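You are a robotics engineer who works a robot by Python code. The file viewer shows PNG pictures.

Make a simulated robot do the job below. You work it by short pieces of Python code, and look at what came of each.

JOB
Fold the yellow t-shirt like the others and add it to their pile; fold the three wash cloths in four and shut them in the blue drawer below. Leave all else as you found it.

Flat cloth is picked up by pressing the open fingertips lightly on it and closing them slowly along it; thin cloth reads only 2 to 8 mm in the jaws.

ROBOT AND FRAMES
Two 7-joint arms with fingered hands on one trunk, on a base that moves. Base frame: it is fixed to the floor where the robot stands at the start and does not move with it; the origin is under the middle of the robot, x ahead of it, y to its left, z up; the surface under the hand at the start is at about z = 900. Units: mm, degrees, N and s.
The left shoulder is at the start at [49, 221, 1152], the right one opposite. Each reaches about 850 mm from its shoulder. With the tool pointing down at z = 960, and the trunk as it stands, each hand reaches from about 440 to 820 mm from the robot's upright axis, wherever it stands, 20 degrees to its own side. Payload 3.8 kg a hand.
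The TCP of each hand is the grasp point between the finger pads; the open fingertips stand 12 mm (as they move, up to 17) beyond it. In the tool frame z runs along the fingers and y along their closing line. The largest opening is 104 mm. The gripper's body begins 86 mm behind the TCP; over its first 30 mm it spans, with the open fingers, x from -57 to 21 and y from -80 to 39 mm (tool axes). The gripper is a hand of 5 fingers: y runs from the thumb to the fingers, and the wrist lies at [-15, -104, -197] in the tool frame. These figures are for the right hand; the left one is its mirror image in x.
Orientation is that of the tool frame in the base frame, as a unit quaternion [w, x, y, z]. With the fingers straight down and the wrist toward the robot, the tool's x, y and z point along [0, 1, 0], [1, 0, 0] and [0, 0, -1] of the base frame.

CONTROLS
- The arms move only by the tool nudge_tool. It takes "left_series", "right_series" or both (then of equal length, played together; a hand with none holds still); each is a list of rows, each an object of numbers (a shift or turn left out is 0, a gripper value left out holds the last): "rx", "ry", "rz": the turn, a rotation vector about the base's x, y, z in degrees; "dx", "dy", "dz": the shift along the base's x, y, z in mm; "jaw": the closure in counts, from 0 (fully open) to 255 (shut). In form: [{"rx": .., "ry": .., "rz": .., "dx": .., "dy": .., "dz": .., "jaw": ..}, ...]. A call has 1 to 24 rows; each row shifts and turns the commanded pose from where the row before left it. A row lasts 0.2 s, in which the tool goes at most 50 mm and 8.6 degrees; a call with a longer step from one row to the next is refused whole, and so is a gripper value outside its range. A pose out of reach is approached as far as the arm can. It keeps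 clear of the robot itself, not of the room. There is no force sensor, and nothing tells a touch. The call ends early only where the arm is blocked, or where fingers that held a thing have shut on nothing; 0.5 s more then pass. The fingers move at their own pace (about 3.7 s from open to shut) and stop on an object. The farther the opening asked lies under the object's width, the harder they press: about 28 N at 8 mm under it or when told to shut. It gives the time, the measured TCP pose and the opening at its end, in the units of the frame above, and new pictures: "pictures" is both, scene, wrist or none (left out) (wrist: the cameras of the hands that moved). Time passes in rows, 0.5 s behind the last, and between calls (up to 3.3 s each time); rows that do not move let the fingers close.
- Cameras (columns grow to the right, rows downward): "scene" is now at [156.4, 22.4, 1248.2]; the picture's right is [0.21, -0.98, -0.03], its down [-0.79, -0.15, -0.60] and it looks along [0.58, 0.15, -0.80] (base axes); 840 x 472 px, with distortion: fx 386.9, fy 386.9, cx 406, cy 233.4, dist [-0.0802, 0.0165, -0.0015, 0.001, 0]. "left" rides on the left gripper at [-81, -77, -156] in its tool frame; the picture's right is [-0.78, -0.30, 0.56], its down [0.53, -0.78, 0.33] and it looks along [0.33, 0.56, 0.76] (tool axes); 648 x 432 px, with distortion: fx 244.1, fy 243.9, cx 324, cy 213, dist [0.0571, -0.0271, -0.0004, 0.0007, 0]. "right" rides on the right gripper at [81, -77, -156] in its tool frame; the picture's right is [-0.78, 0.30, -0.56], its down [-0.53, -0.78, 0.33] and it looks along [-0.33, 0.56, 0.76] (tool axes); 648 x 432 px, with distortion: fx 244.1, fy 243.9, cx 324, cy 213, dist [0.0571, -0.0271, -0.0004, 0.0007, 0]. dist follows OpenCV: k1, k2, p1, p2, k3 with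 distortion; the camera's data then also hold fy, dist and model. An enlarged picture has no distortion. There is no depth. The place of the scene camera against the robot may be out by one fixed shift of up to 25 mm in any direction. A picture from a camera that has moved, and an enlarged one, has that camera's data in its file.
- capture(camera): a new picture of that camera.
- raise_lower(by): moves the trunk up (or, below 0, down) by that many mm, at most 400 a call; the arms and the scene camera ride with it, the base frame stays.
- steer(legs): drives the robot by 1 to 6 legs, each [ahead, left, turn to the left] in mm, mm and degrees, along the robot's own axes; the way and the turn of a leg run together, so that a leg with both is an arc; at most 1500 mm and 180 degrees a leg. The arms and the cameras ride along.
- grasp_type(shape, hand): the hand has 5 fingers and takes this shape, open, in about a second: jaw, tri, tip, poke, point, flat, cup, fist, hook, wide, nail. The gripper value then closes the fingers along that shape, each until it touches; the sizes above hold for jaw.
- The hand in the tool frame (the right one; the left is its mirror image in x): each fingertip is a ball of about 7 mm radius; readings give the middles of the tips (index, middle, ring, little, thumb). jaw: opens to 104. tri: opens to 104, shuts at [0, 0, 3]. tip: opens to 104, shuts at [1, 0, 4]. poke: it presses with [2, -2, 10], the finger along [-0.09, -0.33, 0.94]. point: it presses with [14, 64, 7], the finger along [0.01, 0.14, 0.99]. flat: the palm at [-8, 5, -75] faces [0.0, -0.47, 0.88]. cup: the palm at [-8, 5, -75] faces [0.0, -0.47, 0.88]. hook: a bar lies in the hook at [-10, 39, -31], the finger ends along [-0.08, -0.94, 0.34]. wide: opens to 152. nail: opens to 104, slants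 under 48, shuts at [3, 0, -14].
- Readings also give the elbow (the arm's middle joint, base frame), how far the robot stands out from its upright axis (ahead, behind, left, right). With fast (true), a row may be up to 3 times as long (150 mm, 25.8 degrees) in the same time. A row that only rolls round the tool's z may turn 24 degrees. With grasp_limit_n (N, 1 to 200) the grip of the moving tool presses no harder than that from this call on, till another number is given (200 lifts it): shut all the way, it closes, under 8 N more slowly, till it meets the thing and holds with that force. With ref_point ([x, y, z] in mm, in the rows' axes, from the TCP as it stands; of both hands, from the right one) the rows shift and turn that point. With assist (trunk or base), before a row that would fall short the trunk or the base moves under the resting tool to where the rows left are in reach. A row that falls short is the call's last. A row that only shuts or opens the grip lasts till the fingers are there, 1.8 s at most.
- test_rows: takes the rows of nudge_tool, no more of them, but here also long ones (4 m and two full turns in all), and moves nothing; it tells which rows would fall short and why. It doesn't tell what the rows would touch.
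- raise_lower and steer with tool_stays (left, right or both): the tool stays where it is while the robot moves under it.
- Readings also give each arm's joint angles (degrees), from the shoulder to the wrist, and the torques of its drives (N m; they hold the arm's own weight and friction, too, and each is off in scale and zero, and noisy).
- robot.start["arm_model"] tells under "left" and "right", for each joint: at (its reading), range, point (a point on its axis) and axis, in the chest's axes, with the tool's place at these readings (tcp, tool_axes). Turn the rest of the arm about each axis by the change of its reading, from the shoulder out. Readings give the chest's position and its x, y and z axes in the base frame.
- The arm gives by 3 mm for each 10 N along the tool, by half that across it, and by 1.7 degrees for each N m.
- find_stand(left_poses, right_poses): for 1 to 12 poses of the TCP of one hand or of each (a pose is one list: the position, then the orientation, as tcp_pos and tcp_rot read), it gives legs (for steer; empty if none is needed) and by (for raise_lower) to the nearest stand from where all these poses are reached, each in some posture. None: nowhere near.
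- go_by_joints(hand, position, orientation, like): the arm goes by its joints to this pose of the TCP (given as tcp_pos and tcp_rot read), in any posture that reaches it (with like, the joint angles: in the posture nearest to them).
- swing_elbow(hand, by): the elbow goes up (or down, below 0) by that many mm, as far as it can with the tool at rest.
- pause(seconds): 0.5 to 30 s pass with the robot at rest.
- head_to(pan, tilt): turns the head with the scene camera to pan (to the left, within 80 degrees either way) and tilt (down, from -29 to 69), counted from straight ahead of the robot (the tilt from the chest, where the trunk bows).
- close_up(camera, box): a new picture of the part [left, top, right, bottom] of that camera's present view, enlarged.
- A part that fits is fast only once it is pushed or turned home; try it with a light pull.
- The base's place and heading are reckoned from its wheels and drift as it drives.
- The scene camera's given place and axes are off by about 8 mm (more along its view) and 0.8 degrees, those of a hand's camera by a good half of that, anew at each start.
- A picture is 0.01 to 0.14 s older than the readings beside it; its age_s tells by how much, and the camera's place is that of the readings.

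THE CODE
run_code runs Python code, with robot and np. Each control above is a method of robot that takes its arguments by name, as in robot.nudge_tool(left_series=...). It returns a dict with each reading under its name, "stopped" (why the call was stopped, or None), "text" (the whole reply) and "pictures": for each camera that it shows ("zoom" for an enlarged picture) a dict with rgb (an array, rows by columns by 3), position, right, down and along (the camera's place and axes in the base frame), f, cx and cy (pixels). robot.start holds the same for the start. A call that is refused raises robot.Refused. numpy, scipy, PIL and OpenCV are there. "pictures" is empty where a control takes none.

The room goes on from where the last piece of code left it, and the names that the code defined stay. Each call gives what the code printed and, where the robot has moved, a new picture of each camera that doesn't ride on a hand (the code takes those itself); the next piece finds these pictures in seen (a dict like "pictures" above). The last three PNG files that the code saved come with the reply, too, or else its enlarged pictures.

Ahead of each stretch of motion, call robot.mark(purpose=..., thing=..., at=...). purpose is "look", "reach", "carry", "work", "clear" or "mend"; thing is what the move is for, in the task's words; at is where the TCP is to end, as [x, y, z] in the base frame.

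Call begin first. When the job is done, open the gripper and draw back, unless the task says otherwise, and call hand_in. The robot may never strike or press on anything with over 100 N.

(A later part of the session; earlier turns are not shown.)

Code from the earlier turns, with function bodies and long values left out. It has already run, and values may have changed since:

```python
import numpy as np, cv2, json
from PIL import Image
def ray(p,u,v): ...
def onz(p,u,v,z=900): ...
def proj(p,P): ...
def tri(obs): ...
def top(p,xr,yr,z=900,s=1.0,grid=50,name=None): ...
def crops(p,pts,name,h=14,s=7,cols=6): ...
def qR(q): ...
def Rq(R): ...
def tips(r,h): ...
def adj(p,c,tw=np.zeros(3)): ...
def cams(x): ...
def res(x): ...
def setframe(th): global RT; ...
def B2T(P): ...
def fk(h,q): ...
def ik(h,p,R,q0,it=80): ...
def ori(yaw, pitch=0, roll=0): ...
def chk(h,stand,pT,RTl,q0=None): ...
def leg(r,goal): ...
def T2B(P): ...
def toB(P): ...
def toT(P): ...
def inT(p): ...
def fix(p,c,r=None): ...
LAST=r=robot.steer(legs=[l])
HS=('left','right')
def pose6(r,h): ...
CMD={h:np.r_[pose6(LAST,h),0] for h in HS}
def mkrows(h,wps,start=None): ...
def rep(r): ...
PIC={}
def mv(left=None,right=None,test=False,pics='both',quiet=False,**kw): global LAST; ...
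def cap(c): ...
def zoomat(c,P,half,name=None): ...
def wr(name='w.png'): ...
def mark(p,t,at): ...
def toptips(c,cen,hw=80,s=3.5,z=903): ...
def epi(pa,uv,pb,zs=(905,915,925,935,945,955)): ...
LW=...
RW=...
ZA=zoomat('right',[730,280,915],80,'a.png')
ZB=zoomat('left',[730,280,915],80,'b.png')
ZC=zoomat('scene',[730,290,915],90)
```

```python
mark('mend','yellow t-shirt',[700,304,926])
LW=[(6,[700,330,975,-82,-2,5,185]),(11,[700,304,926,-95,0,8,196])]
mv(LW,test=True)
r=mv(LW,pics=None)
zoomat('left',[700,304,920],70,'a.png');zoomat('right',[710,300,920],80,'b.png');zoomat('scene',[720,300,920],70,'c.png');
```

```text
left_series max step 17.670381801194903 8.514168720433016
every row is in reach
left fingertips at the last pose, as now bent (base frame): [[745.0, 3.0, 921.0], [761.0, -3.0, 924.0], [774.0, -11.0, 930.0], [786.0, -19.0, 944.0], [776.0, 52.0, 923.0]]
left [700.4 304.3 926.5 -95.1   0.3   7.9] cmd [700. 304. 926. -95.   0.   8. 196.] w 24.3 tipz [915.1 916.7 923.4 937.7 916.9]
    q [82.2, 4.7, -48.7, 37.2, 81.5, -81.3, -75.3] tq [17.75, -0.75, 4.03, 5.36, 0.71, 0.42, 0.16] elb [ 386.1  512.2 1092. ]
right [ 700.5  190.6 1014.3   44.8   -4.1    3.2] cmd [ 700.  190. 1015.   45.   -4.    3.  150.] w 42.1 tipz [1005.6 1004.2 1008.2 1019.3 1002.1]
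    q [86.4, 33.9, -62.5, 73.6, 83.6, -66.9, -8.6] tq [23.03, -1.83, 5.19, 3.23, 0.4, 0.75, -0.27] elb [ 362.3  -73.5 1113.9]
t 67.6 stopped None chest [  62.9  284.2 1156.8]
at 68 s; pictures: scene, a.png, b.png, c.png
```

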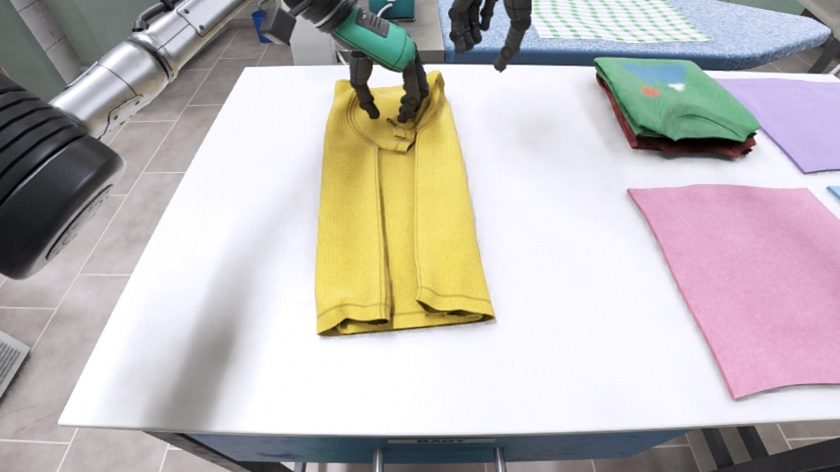

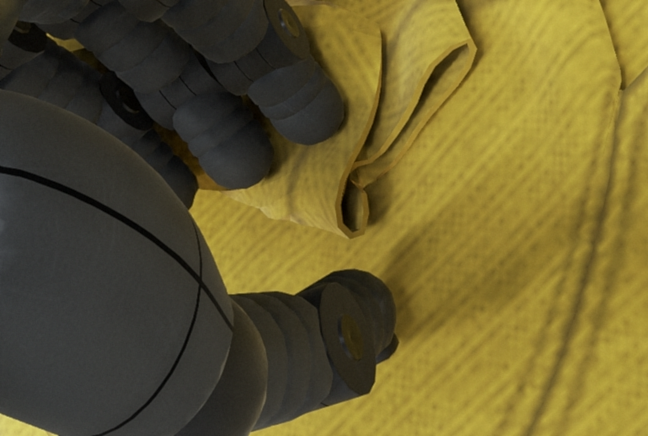

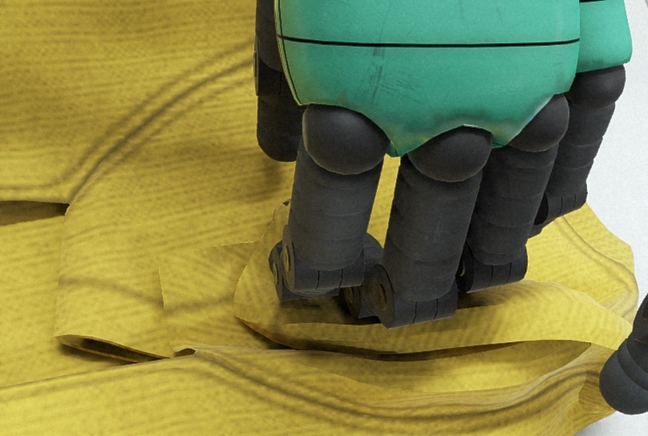

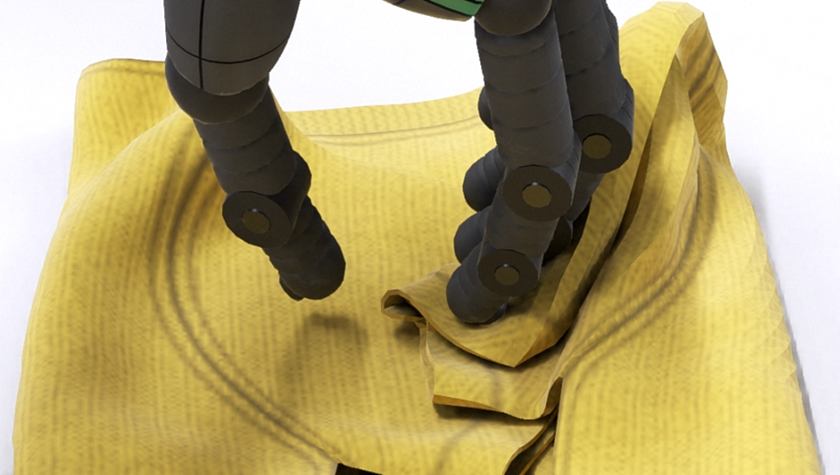

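```python
r=mv([(1,[700,303,922]),(3,[700,299,922,None,None,None,225]),(4,[700,297,922,None,None,None,255]),(7,[])],pics=None)
print(r['left_fingertips'])
zoomat('left',[700,300,920],70,'a.png')
if r['left_gripper_width']>1:
    r=mv([(3,[706,312,940,-95,0,9]),(8,[730,366,942,-90,-5,12])],pics=None)
zoomat('right',[740,300,920],110,'b.png');zoomat('scene',[740,300,920],80,'c.png');
```

```text
left [700.4 298.2 921.7 -95.    0.2   7.8] cmd [700. 297. 922. -95.   0.   8. 255.] w 5.1 tipz [911.1 913.9 918.  932.4 917.7]
    q [82.1, 3.7, -48.8, 36.2, 81.2, -80.6, -75.5] tq [17.67, -0.73, 4.29, 5.31, 0.69, 0.41, 0.06] elb [ 386.1  507.  1090.9]
right [ 700.4  190.7 1014.3   44.8   -4.2    3.3] cmd [ 700.  190. 1015.   45.   -4.    3.  150.] w 42.1 tipz [1005.7 1004.2 1008.2 1019.3 1002.1]
    q [86.4, 33.9, -62.5, 73.6, 83.6, -66.9, -8.6] tq [23.27, -1.47, 5.17, 3.09, 0.34, 0.74, -0.26] elb [ 362.3  -73.5 1113.9]
t 69.5 stopped None chest [  62.9  284.3 1156.8]
[[-4.0, 8.9, 3.1], [10.4, 6.9, 2.2], [27.0, 4.8, 0.4], [43.1, 6.7, -12.0], [0.9, 4.4, -2.9]]
left [709.9 320.6 940.7 -94.5  -0.5   9.2] cmd [730. 366. 942. -90.  -5.  12. 255.] w 0.0 tipz [927.6 930.6 937.8 953.1 931.7]
    q [83.4, 5.8, -47.2, 36.3, 81.6, -81.9, -76.9] tq [18.56, -0.8, 4.35, 4.79, 0.74, 0.36, 0.11] elb [ 386.7  518.9 1098. ]
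right [ 700.4  190.9 1013.9   44.8   -4.1    3.2] cmd [ 700.  190. 1015.   45.   -4.    3.  150.] w 42.1 tipz [1005.2 1003.8 1007.8 1018.9 1001.7]
    q [86.4, 33.9, -62.5, 73.6, 83.6, -66.9, -8.6] tq [23.21, -1.96, 5.25, 2.92, 0.34, 0.71, -0.25] elb [ 362.3  -73.5 1113.9]
t 70.9 stopped stopped in row 4 (left hand): the held thing left the tool; the commanded pose is now the measured one chest [  63.   284.7 1156.8]
t: 70.9
left_tcp_pos: [778.0, 38.1, 940.7]
left_tcp_rot: [0.022, 0.971, -0.224, 0.077]
left_gripper_width: 0.0
left_shape: jaw
left_fingertips: [[-7.4, 4.7, 5.0], [10.3, 3.8, 4.8], [25.8, 1.2, 0.0], [42.8, 1.7, -12.7], [0.7, 1.1, 2.1]]
left_joint angles: [83.4, 5.8, -47.2, 36.3, 81.6, -81.9, -76.9]
left_joint torques: [18.56, -0.8, 4.35, 4.79, 0.74, 0.36, 0.11]
left_elbow: [550.0, 341.0, 1098.0]
right_tcp_pos: [721.6, -79.1, 1013.9]
right_tcp_rot: [-0.004, 0.548, 0.835, 0.045]
right_gripper_width: 42.1
right_shape: jaw
right_fingertips: [[6.2, 28.0, 4.0], [-11.7, 28.6, 4.5], [-27.7, 28.8, -0.4], [-43.6, 30.4, -12.3], [-0.2, -29.6, 3.1]]
right_joint angles: [86.4, 33.9, -62.5, 73.6, 83.6, -66.9, -8.6]
right_joint torques: [23.21, -1.96, 5.25, 2.92, 0.34, 0.71, -0.25]
right_elbow: [310.1, -201.2, 1113.9]
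left joints allow a turn about the tool's z of: [0.0, -170.0]
trunk travel left (down, up): [-229.0, 227.0]
robot x, y, heading: [151.3, 245.8, -20.7]
stands out: [710.0, 380.0, 360.0, 440.0]
chest position: [163.0, 241.8, 1156.8]
chest axes: [[0.927, -0.3496, -0.1362], [0.3528, 0.9357, -0.0003], [0.1275, -0.0478, 0.9907]]
head pan, tilt: [-0.1, 42.0]
stopped in row 4 (left hand): the held thing left the tool; the commanded pose is now the measured one
at 72 s; pictures: scene, a.png, b.png, c.png
```

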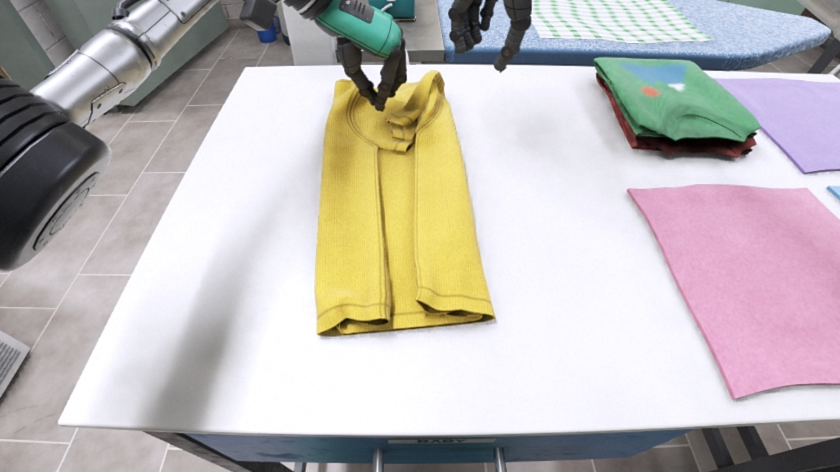

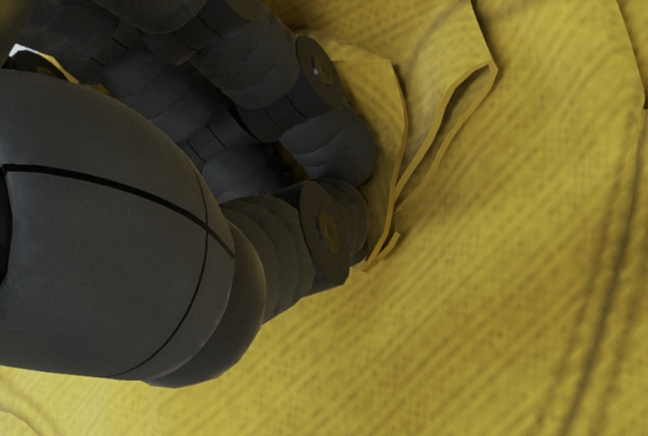

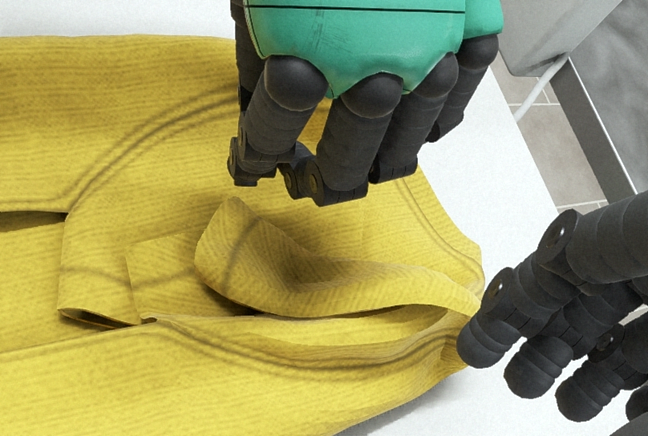

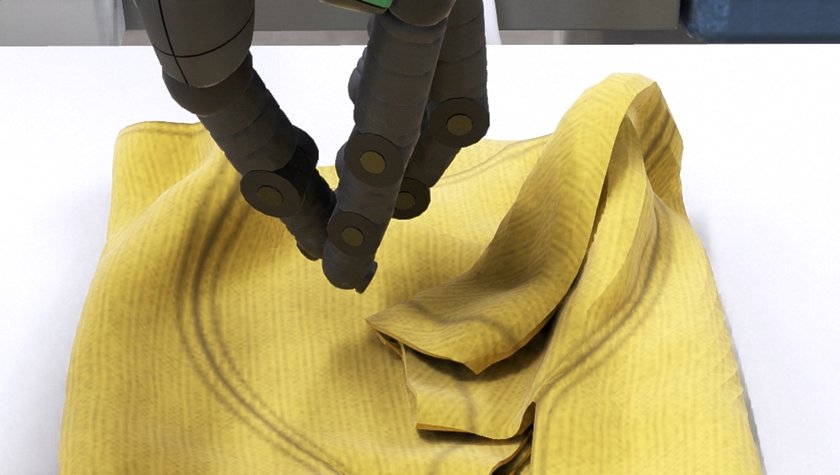

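```python
CMD['left']=np.r_[pose6(LAST,'left'),255];CMD['right'][:6]=pose6(LAST,'right')
mark('mend','yellow t-shirt',[728,355,922])
r=mv([(3,[699,290,942,-92,0,7]),(6,[697,281,922.5,-92,0,6]),(12,[727,352,921.5,-88,0,6])],pics=None)
zoomat('right',[740,300,920],130,'b.png');zoomat('scene',[740,300,920],80,'c.png');zoomat('left',[720,320,920],110,'a.png');
```

```text
left [726.5 352.1 921.5 -88.   -0.2   5.8] cmd [727.  352.  921.5 -88.    0.    6.  255. ] w 0.0 tipz [909.7 911.6 917.1 931.5 915.3]
    q [87.9, 1.5, -45.1, 18.4, 80.1, -80.4, -81.4] tq [18.78, -1.36, 2.76, 5.29, 0.77, 0.44, 0.01] elb [ 391.   496.8 1122. ]
right [ 700.3  190.6 1013.9   44.8   -4.1    3.2] cmd [ 700.4  190.9 1013.9   44.8   -4.1    3.2  150. ] w 42.1 tipz [1005.2 1003.8 1007.8 1018.9 1001.7]
    q [86.4, 33.9, -62.5, 73.6, 83.6, -66.9, -8.6] tq [23.37, -1.81, 5.17, 3.08, 0.3, 0.74, -0.28] elb [ 362.3  -73.5 1113.9]
t 74.6 stopped None chest [  62.9  284.4 1156.8]
at 77 s; pictures: scene, b.png, c.png, a.png
```

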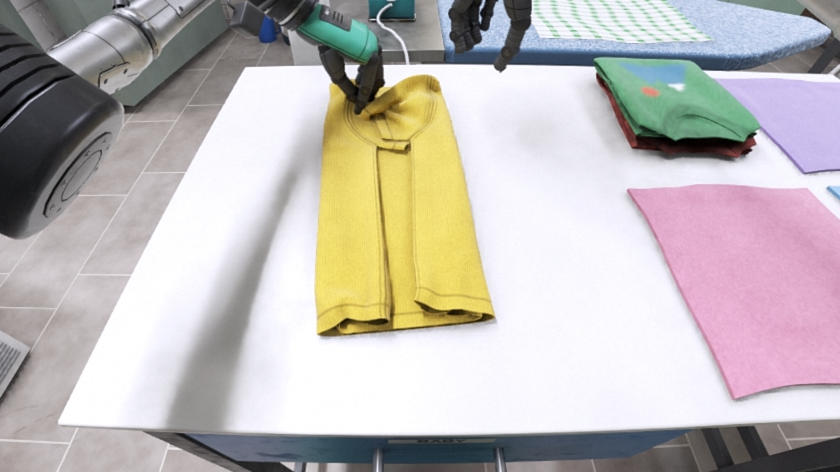

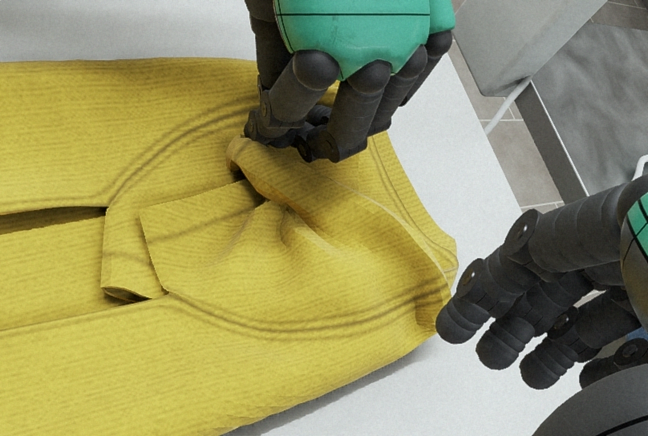

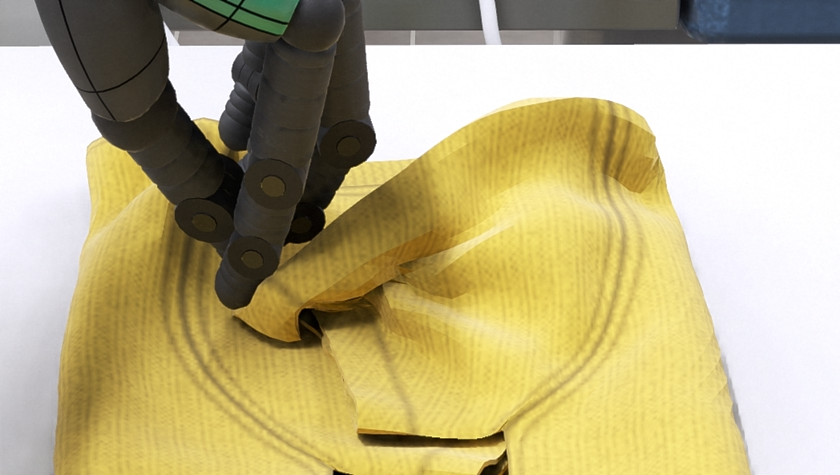

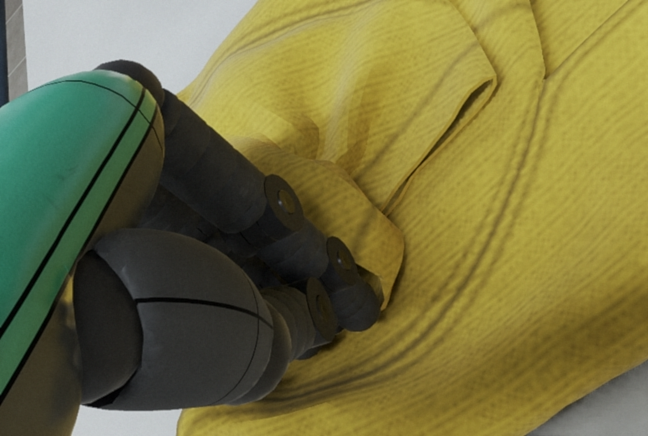

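```python
LW=[(5,[748,376,921.5,-74,0,7]),(8,[740,388,960,-70,0,5]),(16,[590,420,1010,-55,0,0,190])]
mv(LW,test=True)
r=mv(LW,pics=None)
zoomat('right',[740,300,920],130,'b.png');zoomat('scene',[740,300,920],80,'c.png');top(cap('scene'),(280,900),(0,600),z=908,name='t0.png',s=1.4);
```

```text
left_series max step 28.368561384039197 3.734760233267994
every row is in reach
left fingertips at the last pose, as now bent (base frame): [[697.0, 171.0, 1006.0], [717.0, 174.0, 1006.0], [729.0, 181.0, 1010.0], [745.0, 183.0, 1022.0], [707.0, 170.0, 1010.0]]
left [ 589.7  420.1 1010.   -55.1    0.     0. ] cmd [ 590.  420. 1010.  -55.    0.    0.  190.] w 26.7 tipz [ 998.5  999.3 1003.4 1015.  1000.2]
    q [68.1, 41.8, -41.3, 99.5, 78.1, -83.0, -11.3] tq [14.02, 1.05, 7.42, 2.95, 0.37, 0.76, 0.05] elb [ 307.5  689.6 1056. ]
right [ 700.3  190.6 1014.    44.8   -4.2    3.3] cmd [ 700.4  190.9 1013.9   44.8   -4.1    3.2  150. ] w 42.1 tipz [1005.4 1003.9 1007.9 1019.  1001.8]
    q [86.4, 33.9, -62.5, 73.6, 83.6, -66.9, -8.6] tq [23.47, -1.76, 5.14, 3.21, 0.31, 0.73, -0.28] elb [ 362.3  -73.5 1113.9]
t 82.7 stopped None chest [  62.9  284.4 1156.6]
at 83 s; pictures: scene, b.png, c.png, t0.png
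```

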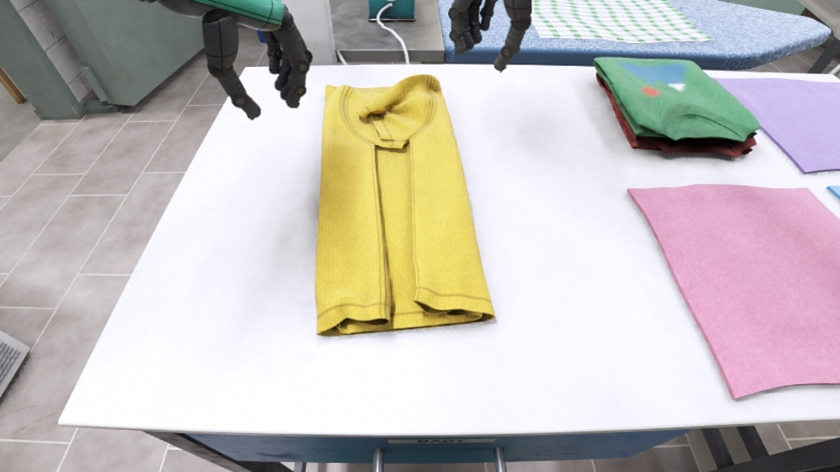

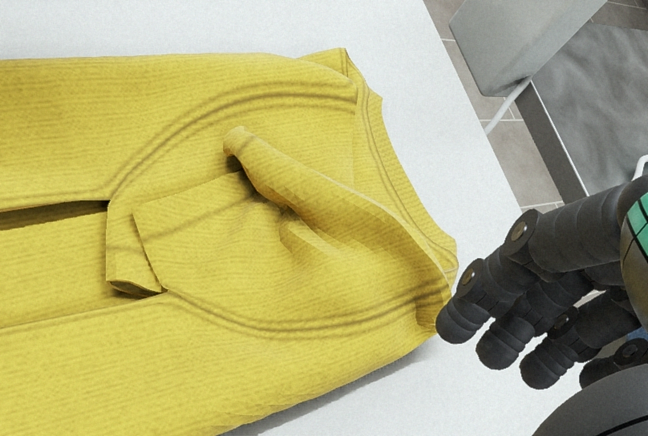

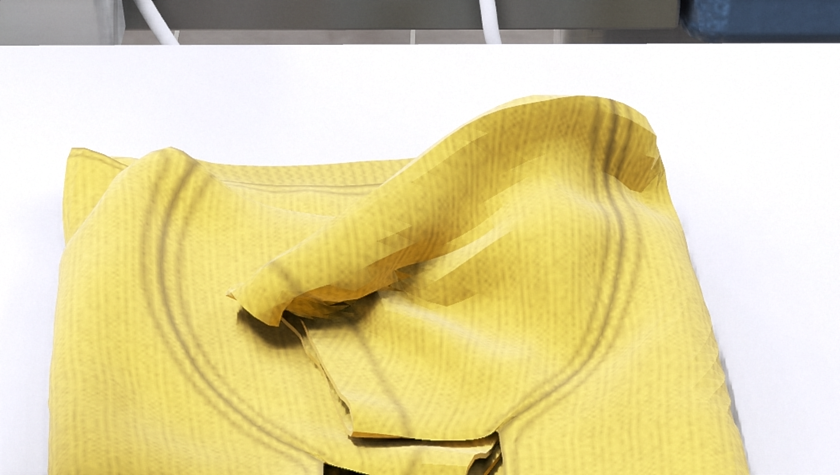

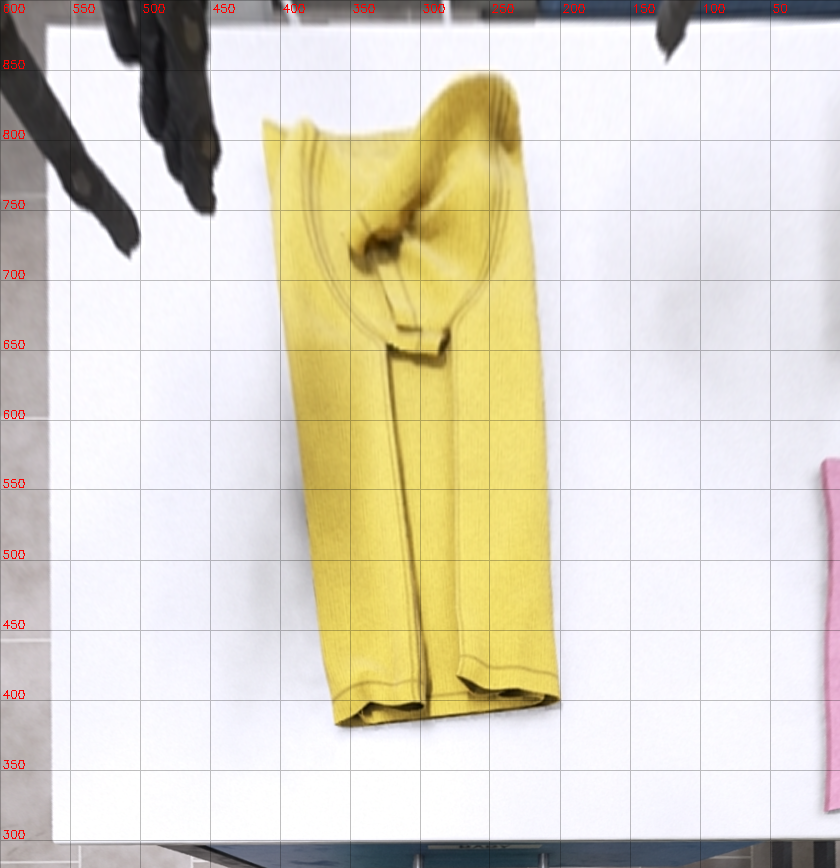

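```python
mark('mend','yellow t-shirt',[738,326,926])
RW=[(5,[686,270,965,45,8,0]),(8,[684,287,926.5,45,10,0]),(15,[742,328,926,45,10,0]),(18,[745,318,970,45,5,0]),(24,[650,215,1010,50,0,0,150])]
LW=[(8,[500,420,1005,-60,0,0,150])]
mv(LW,RW,test=True)
r=mv(LW,RW,pics=None)
zoomat('right',[740,300,920],130,'b.png');zoomat('scene',[740,300,920],80,'c.png');top(cap('scene'),(280,900),(0,600),z=908,name='t0.png',s=1.4);
```

```text
left_series max step 16.54868883023667 0.918
right_series max step 34.227846353517485 3.464473120115092
right hand would fall short: row 14, 15 (row 14: the arm is stretched; short by 5.0 mm and 0.0 degrees; another posture of the arm reaches the last pose; with assist the robot looks for a place from which the rows are in reach)
left fingertips at the last pose, as now bent (base frame): [[616.0, 187.0, 1001.0], [632.0, 190.0, 1001.0], [648.0, 191.0, 1005.0], [664.0, 191.0, 1017.0], [616.0, 229.0, 1002.0]]
right fingertips at the last pose, as now bent (base frame): [[705.0, -20.0, 1007.0], [713.0, -35.0, 1007.0], [722.0, -49.0, 1011.0], [731.0, -61.0, 1023.0], [658.0, -52.0, 1008.0]]
left [ 499.7  419.6 1005.1  -60.1   -0.1   -0. ] cmd [ 500.  420. 1005.  -60.    0.    0.  150.] w 42.4 tipz [ 994.4  994.4  998.  1009.9  995. ]
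    q [58.9, 52.6, -36.0, 119.5, 83.7, -81.9, -6.9] tq [11.55, 3.23, 7.5, 2.33, 0.16, 0.85, 0.12] elb [ 259.4  730.1 1049.9]
right [733.  324.1 926.1  45.    9.9   0.2] cmd [ 650.  215. 1010.   50.    0.    0.  150.] w 42.9 tipz [910.  909.7 914.4 925.8 921.1]
    q [94.5, -12.9, -68.1, 10.2, 77.9, -65.7, -23.9] tq [25.38, -2.24, 0.2, 4.13, 0.27, 0.64, -0.21] elb [ 382.9  160.4 1146.1]
t 86.0 stopped None chest [  63.1  284.1 1156.6]
at 87 s; pictures: scene, b.png, c.png, t0.png
```

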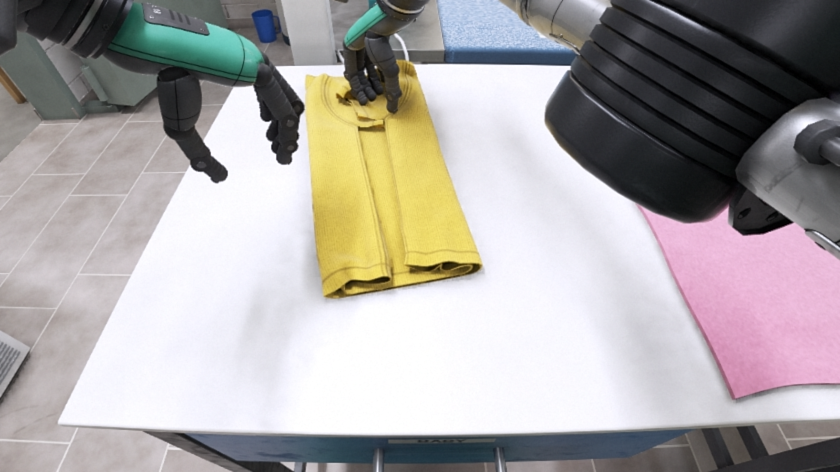

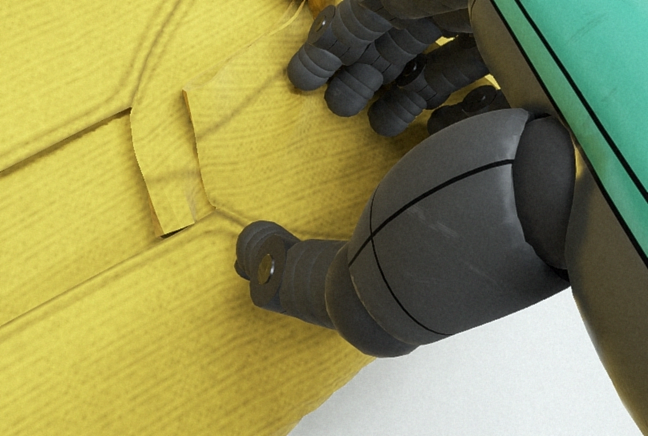

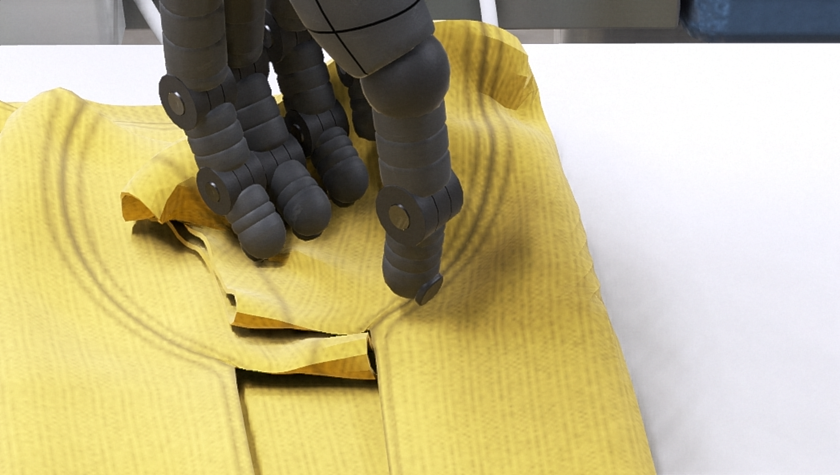

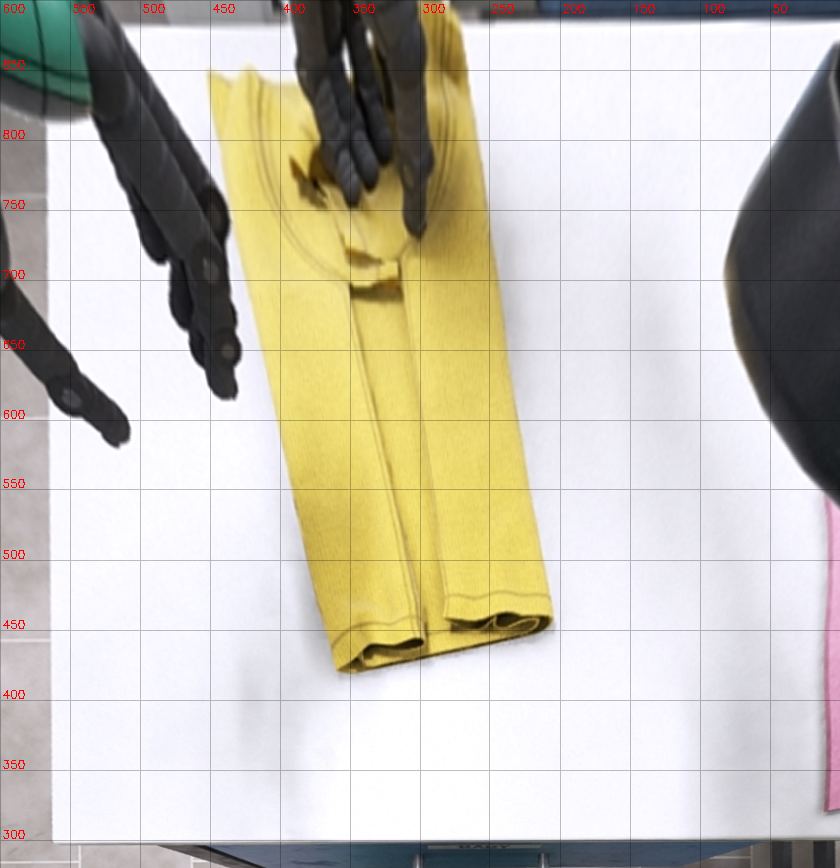

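```python
_mv=mv
def mv(left=None,right=None,test=False,pics=None,force=False,**kw):
    a={}
    for h,w in(('left',left),('right',right)):
        if w is not None: a[h+'_series']=mkrows(h,w)[0]
    n=max(len(v) for v in a.values())
    for v in a.values():
        while len(v)<n: v.append(dict(dx=0))
    ms=max(np.linalg.norm([x.get(c,0) for c in('dx','dy','dz')]) for v in a.values() for x in v);mr=max(np.linalg.norm([x.get(c,0) for c in('rx','ry','rz')]) for v in a.values() for x in v)
    t=robot.test_rows(**a)['text'];ok=t.startswith('every row is in reach')
    if test or not ok: print(f'step {ms:.0f} mm {mr:.1f} deg;',t.split('\nleft fingertips')[0].split('\nright fingertips')[0])
    if test: return ok
    if not ok and not force: raise RuntimeError('not run: rows fall short')
    r=_mv(left,right,pics=pics,**kw)
    for h in HS:
        if np.linalg.norm(pose6(r,h)[:3]-CMD[h][:3])>7: print('RESYNC',h);CMD[h][:6]=pose6(r,h)
    return r
def sync():
    for h in HS: CMD[h][:6]=pose6(LAST,h)
CMD['right'][:6]=pose6(LAST,'right')
def sp(c,ang,u,v):
    t=np.radians(ang);return [c[0]+u*np.cos(t)-v*np.sin(t),c[1]+u*np.sin(t)+v*np.cos(t)]
HC,HA=(438,283),11
pl,pr=sp(HC,HA,31,51),sp(HC,HA,31,-51);print(pl,pr)
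mark('reach','yellow t-shirt',pr+[915])
RW=[(3,[722,314,965,45,7,0]),(8,[600,255,990,46,2,2]),(14,pr+[948,46,0,3,145])]
LW=[(5,[]),(14,pl+[948,-24,0,-3,145])]
r=mv(LW,RW)
Image.fromarray(np.hstack([toptips('left',(460,330),z=908),toptips('right',(475,240),z=908)])).save('a.png');wr();top(cap('scene'),(280,900),(0,600),z=908,name='t0.png',s=1.4);
```

```text
[np.float64(458.6991839226738), np.float64(338.97806521250374)] [np.float64(478.1617014510814), np.float64(238.85209250084202)]
left [458.1 339.  948.1 -23.9   0.2  -3. ] cmd [458.7 339.  948.  -24.    0.   -3.  145. ] w 43.7 tipz [937.  936.6 939.5 950.4 938.2]
    q [55.2, 42.4, -50.3, 135.2, 45.6, -89.8, 47.8] tq [10.32, 0.49, 6.12, 2.52, -0.47, 0.62, 0.07] elb [ 278.7  689.2 1008.9]
right [478.2 239.  947.7  46.    0.1   2.7] cmd [478.2 238.9 948.   46.    0.    3.  145. ] w 44.3 tipz [936.7 935.9 939.7 950.9 937.8]
    q [76.7, 53.5, -69.3, 127.6, 67.6, -66.1, 28.8] tq [16.11, -1.22, 5.31, 2.11, 0.02, 0.56, -0.32] elb [ 294.9 -151.6 1091.1]
t 90.0 stopped None chest [  62.9  284.5 1156.7]
at 90 s; pictures: scene, a.png, w.png, t0.png
```

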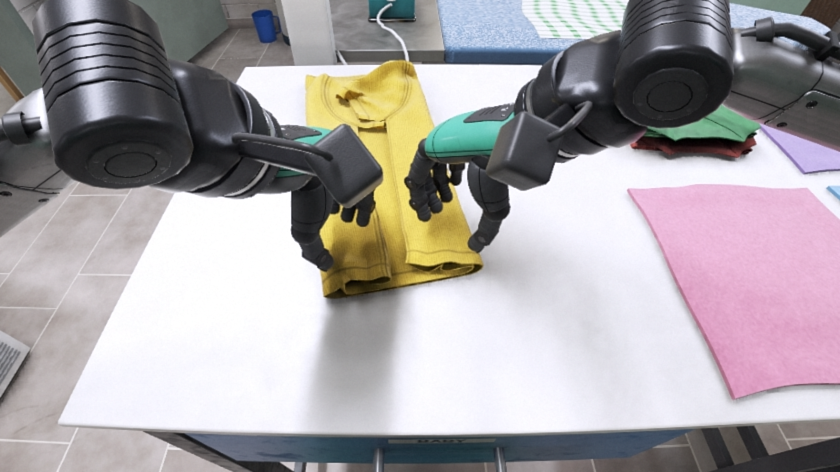

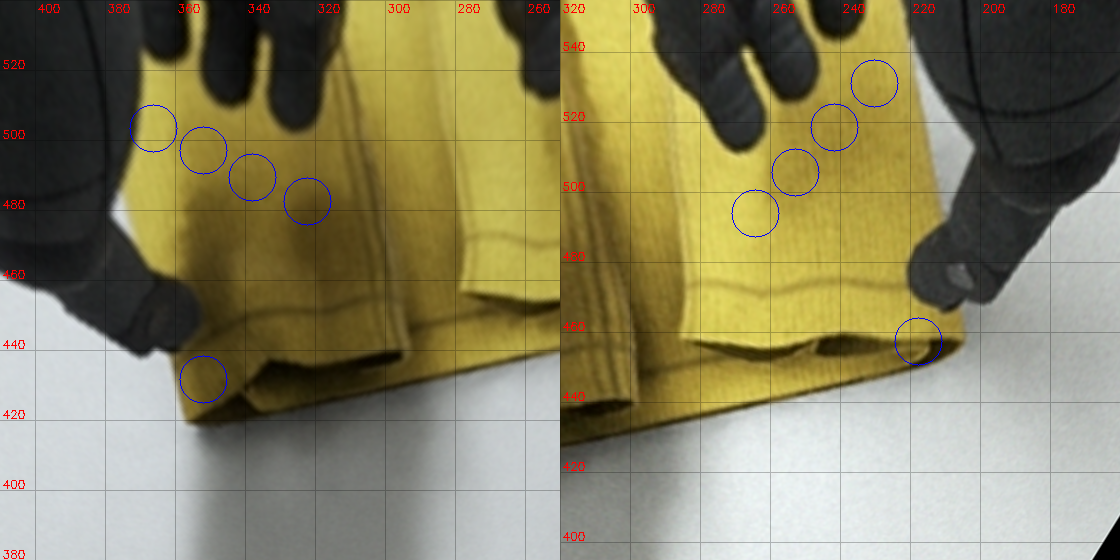

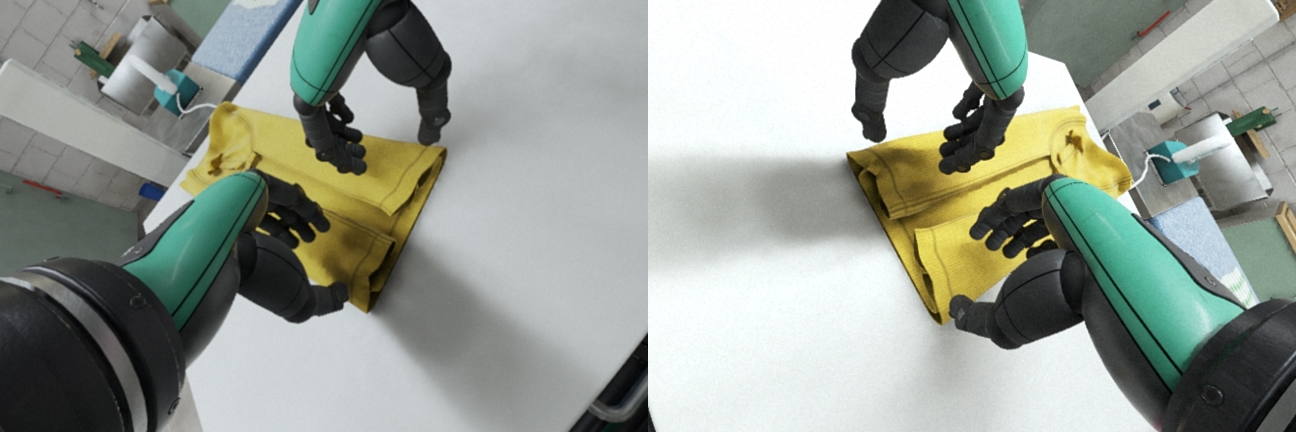

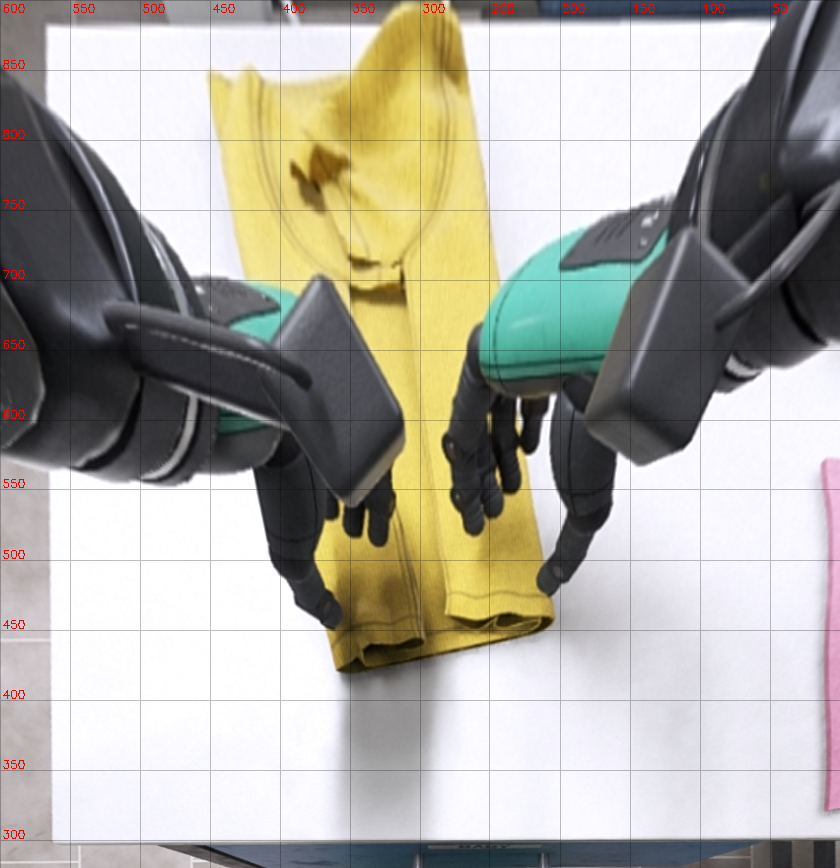

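```python
LW=[(5,[459,334,912]),(6,[]),(12,[457,335,912,None,None,None,222]),(13,[457,335,912,None,None,None,255]),(16,[])]
RW=[(5,[480,244.5,912.5]),(6,[]),(12,[478,243,912.5,None,None,None,222]),(13,[478,243,912.5,None,None,None,255]),(16,[])]
r=mv(LW,RW)
print(r['left_fingertips'],r['right_fingertips'])
zoomat('left',[457,310,912],100,'a.png');zoomat('right',[470,265,912],100,'b.png');zoomat('scene',[470,290,912],120,'c.png');
```

```text
left [456.2 333.8 914.9 -24.2  -0.3  -3.1] cmd [457. 335. 912. -24.   0.  -3. 255.] w 5.1 tipz [904.4 904.4 906.2 916.7 908.7]
    q [51.2, 43.0, -53.5, 134.7, 39.9, -85.4, 47.8] tq [7.65, 3.07, 4.6, 1.62, -0.28, -0.69, -0.03] elb [266.2 690.8 997. ]
right [477.4 244.4 915.8  46.1  -0.2   2.6] cmd [478.  243.  912.5  46.    0.    3.  255. ] w 7.6 tipz [904.4 905.4 907.5 918.7 909. ]
    q [72.9, 52.8, -71.6, 127.0, 62.1, -62.9, 29.2] tq [11.76, -0.4, 2.77, 1.04, -0.03, -0.42, -0.42] elb [ 293.  -149.  1076.1]
t 94.2 stopped None chest [  61.7  284.8 1156.7]
[[-6.5, 11.4, 3.9], [10.8, 9.7, 3.0], [27.9, 5.9, 0.2], [43.3, 7.9, -11.1], [1.0, -1.4, -0.9]] [[1.4, 11.7, 4.5], [-11.9, 10.4, 2.9], [-28.1, 6.4, 0.1], [-43.3, 8.1, -11.8], [-0.2, -2.9, -0.2]]
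at 96 s; pictures: scene, a.png, b.png, c.png
```

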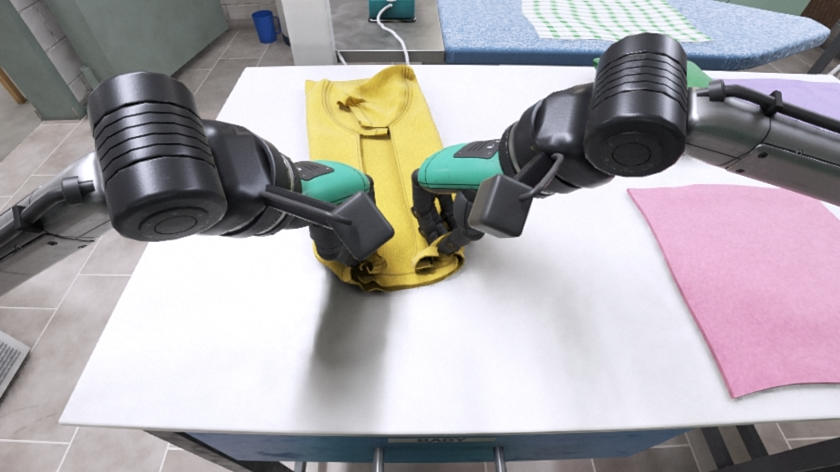

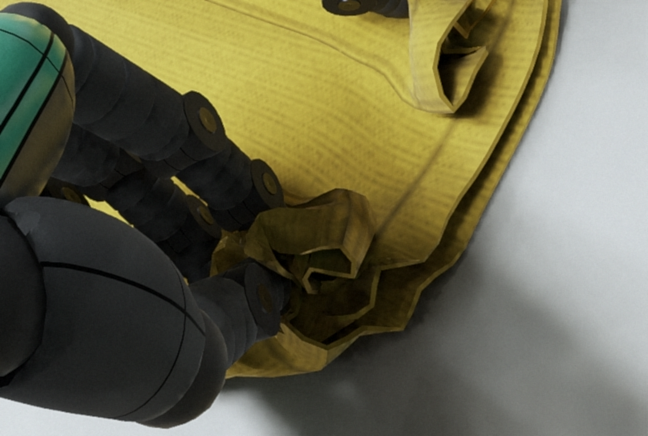

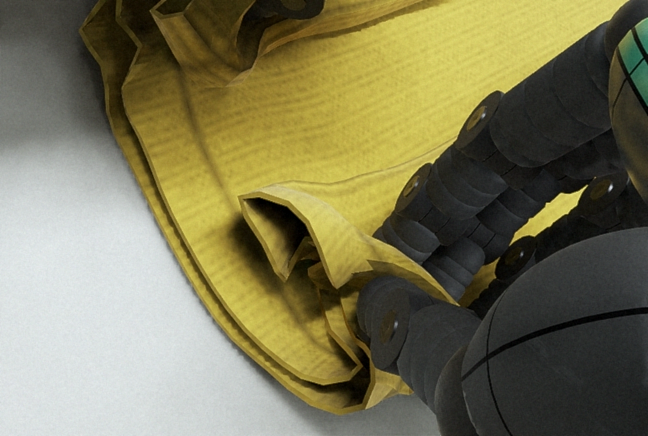

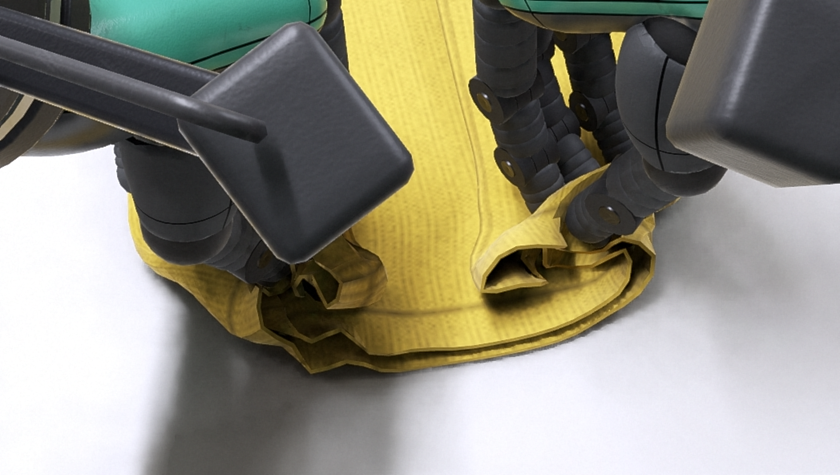

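```python
mark('work','yellow t-shirt',[420,340,950])
LW=[(3,[451,335,935,-27,2,-3]),(9,[418,338,952,-38,8,-3])]
RW=[(3,[467,241,935,44,2,3]),(9,[418,232,952,38,8,3])]
r=mv(LW,RW)
print(r['left_fingertips'],r['right_fingertips'])
wr();top(cap('scene'),(280,900),(0,600),z=908,name='t0.png',s=1.4);
```

```text
left [417.5 337.9 952.2 -37.9   8.1  -2.9] cmd [418. 338. 952. -38.   8.  -3. 255.] w 0.5 tipz [938.4 939.6 942.7 954.4 946.3]
    q [58.1, 42.3, -49.9, 135.3, 59.5, -92.5, 37.5] tq [10.01, 1.15, 6.21, 2.44, -0.2, 0.57, 0.1] elb [ 286.4  688.8 1018.9]
right [417.8 231.5 952.4  38.    8.    2.6] cmd [418. 232. 952.  38.   8.   3. 255.] w 6.8 tipz [939.4 940.5 943.2 954.7 945.7]
    q [77.9, 52.6, -68.7, 136.6, 67.0, -79.7, 44.9] tq [14.75, -1.99, 4.29, 1.35, 0.0, 0.39, -0.34] elb [ 299.3 -148.5 1093.9]
t 98.8 stopped None chest [  62.6  284.3 1157.2]
[[-6.6, 13.5, 5.3], [12.2, 8.4, 3.9], [27.2, 2.2, 0.8], [43.1, 3.6, -12.0], [-0.8, 1.1, -1.2]] [[1.4, 11.7, 4.5], [-11.9, 10.4, 2.9], [-28.2, 5.6, 0.1], [-42.0, 6.8, -12.3], [0.0, -3.2, 0.1]]
at 100 s; pictures: scene, w.png, t0.png
```

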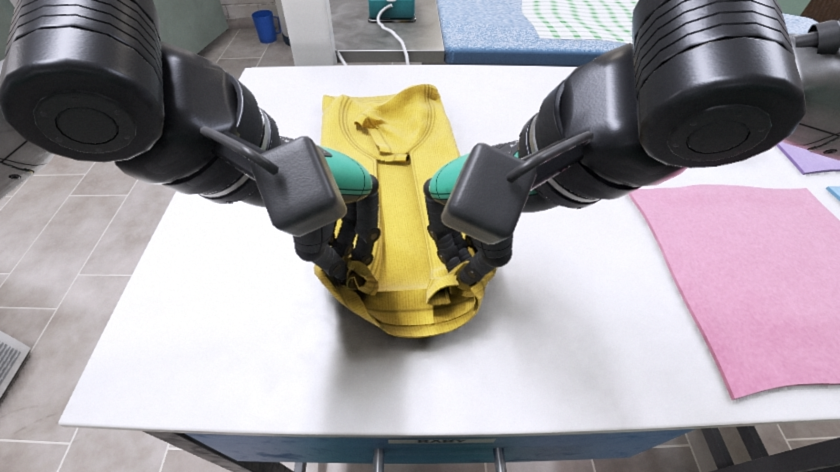

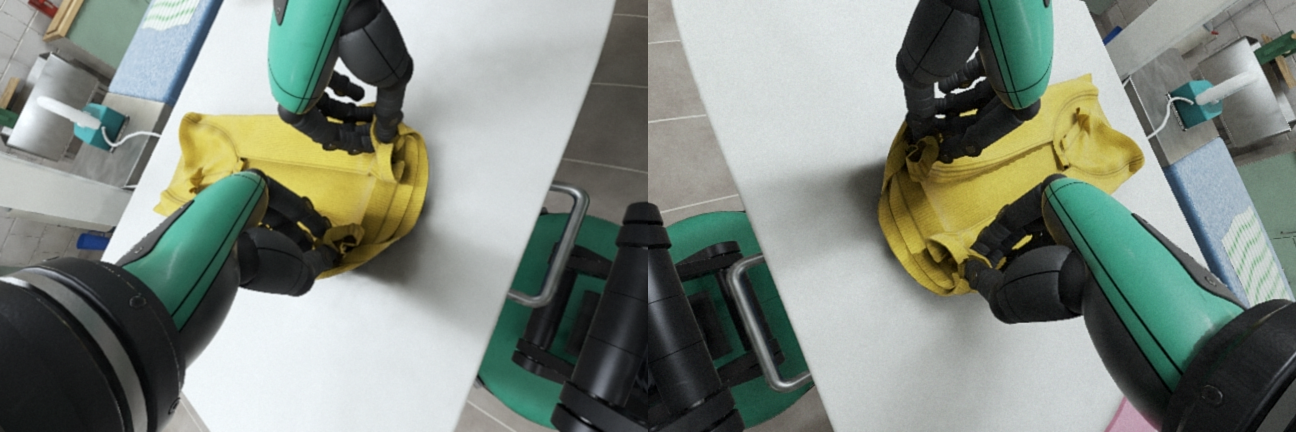

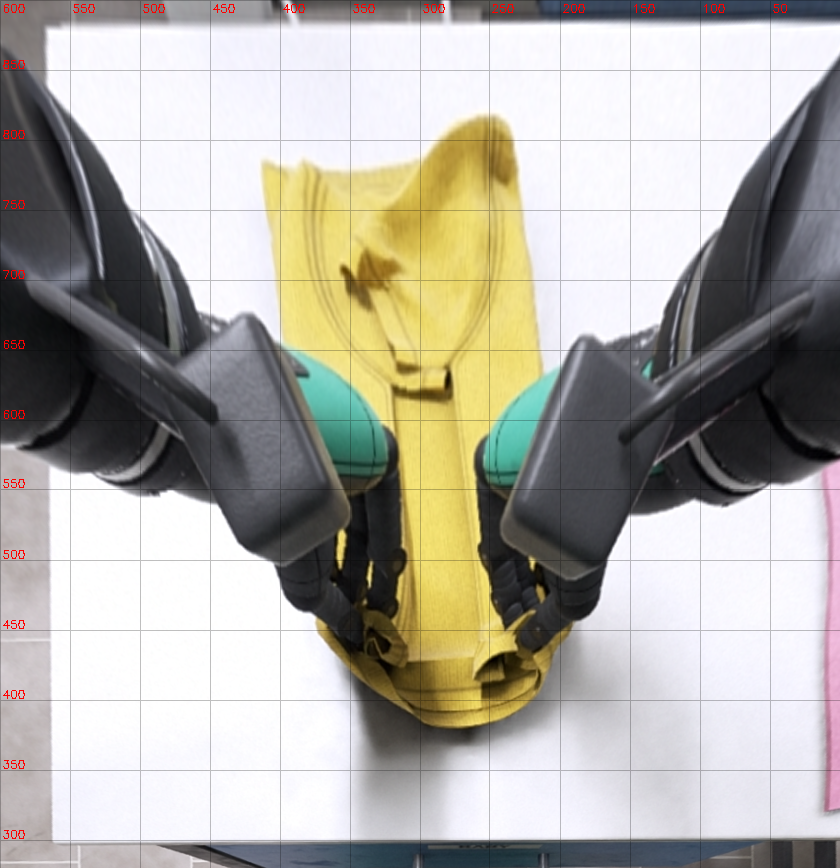

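```python
print('knee',tri([(PIC['left'],637,215),(PIC['right'],55,420)]),tri([(PIC['left'],585,415),(PIC['right'],4,212)]))
print('handle',tri([(PIC['left'],549,300),(PIC['right'],80,268)]),tri([(PIC['left'],583,192),(PIC['right'],131,386)]))
C0=(418,285);A=5
def both(n,u,z,pitch,yaw=38,hw=53,roll=3,j=None):
    return (n,sp(C0,A,u,hw)+[z,A-yaw,pitch,-roll,j]),(n,sp(C0,A,u,-hw)+[z,A+yaw,pitch,roll,j])
W=[both(3,25,995,14),both(8,150,1045,24),both(13,275,1008,18),both(17,322,955,8)]
LW,RW=[w[0] for w in W],[w[1] for w in W]
mark('work','yellow t-shirt',LW[-1][1])
if mv(LW,RW,test=True):
    r=mv(LW,RW)
    print(r['left_fingertips'],r['right_fingertips'])
    wr();top(cap('scene'),(280,900),(0,600),z=915,name='t0.png',s=1.4);zoomat('scene',[690,310,925],110,'c.png');
```

```text
knee (array([241. , 214.6, 869.2]), [3.6, 3.6]) (array([237.3, 360.9, 857.6]), [8.2, 8.2])
handle (array([277.7, 298.6, 885.7]), [2.3, 2.3]) (array([278.1, 208.6, 869.7]), [1.1, 1.1])
step 31 mm 3.4 deg; every row is in reach
left [733.5 366.  955.8 -33.    8.2  -2.8] cmd [734.2 365.9 955.  -33.    8.   -3.  255. ] w 0.0 tipz [942.8 944.1 946.4 958.1 948.6]
    q [86.1, 13.8, -59.2, 48.5, 67.3, -73.9, -4.3] tq [18.13, -0.26, 5.76, 4.21, 0.11, 0.76, 0.13] elb [ 384.9  555.9 1108.2]
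right [743.  260.7 954.7  43.    8.2   2.9] cmd [743.4 260.3 955.   43.    8.    3.  255. ] w 1.6 tipz [941.  943.7 946.  956.3 947.3]
    q [92.0, 4.1, -65.6, 31.6, 77.6, -70.5, -17.4] tq [26.46, -2.16, 2.27, 4.23, 0.34, 0.64, -0.22] elb [ 398.4   74.1 1135.2]
t 103.8 stopped None chest [  62.7  284.4 1157. ]
[[-9.4, 11.7, 4.8], [11.6, 4.1, 3.6], [27.2, 2.2, 0.8], [43.1, 3.6, -12.0], [-3.0, 0.6, 0.3]] [[7.0, 11.9, 5.4], [-10.6, 7.2, 2.5], [-27.0, 3.1, -0.1], [-42.8, 3.7, -11.4], [3.5, -2.1, 0.9]]
at 105 s; pictures: scene, w.png, t0.png, c.png
```

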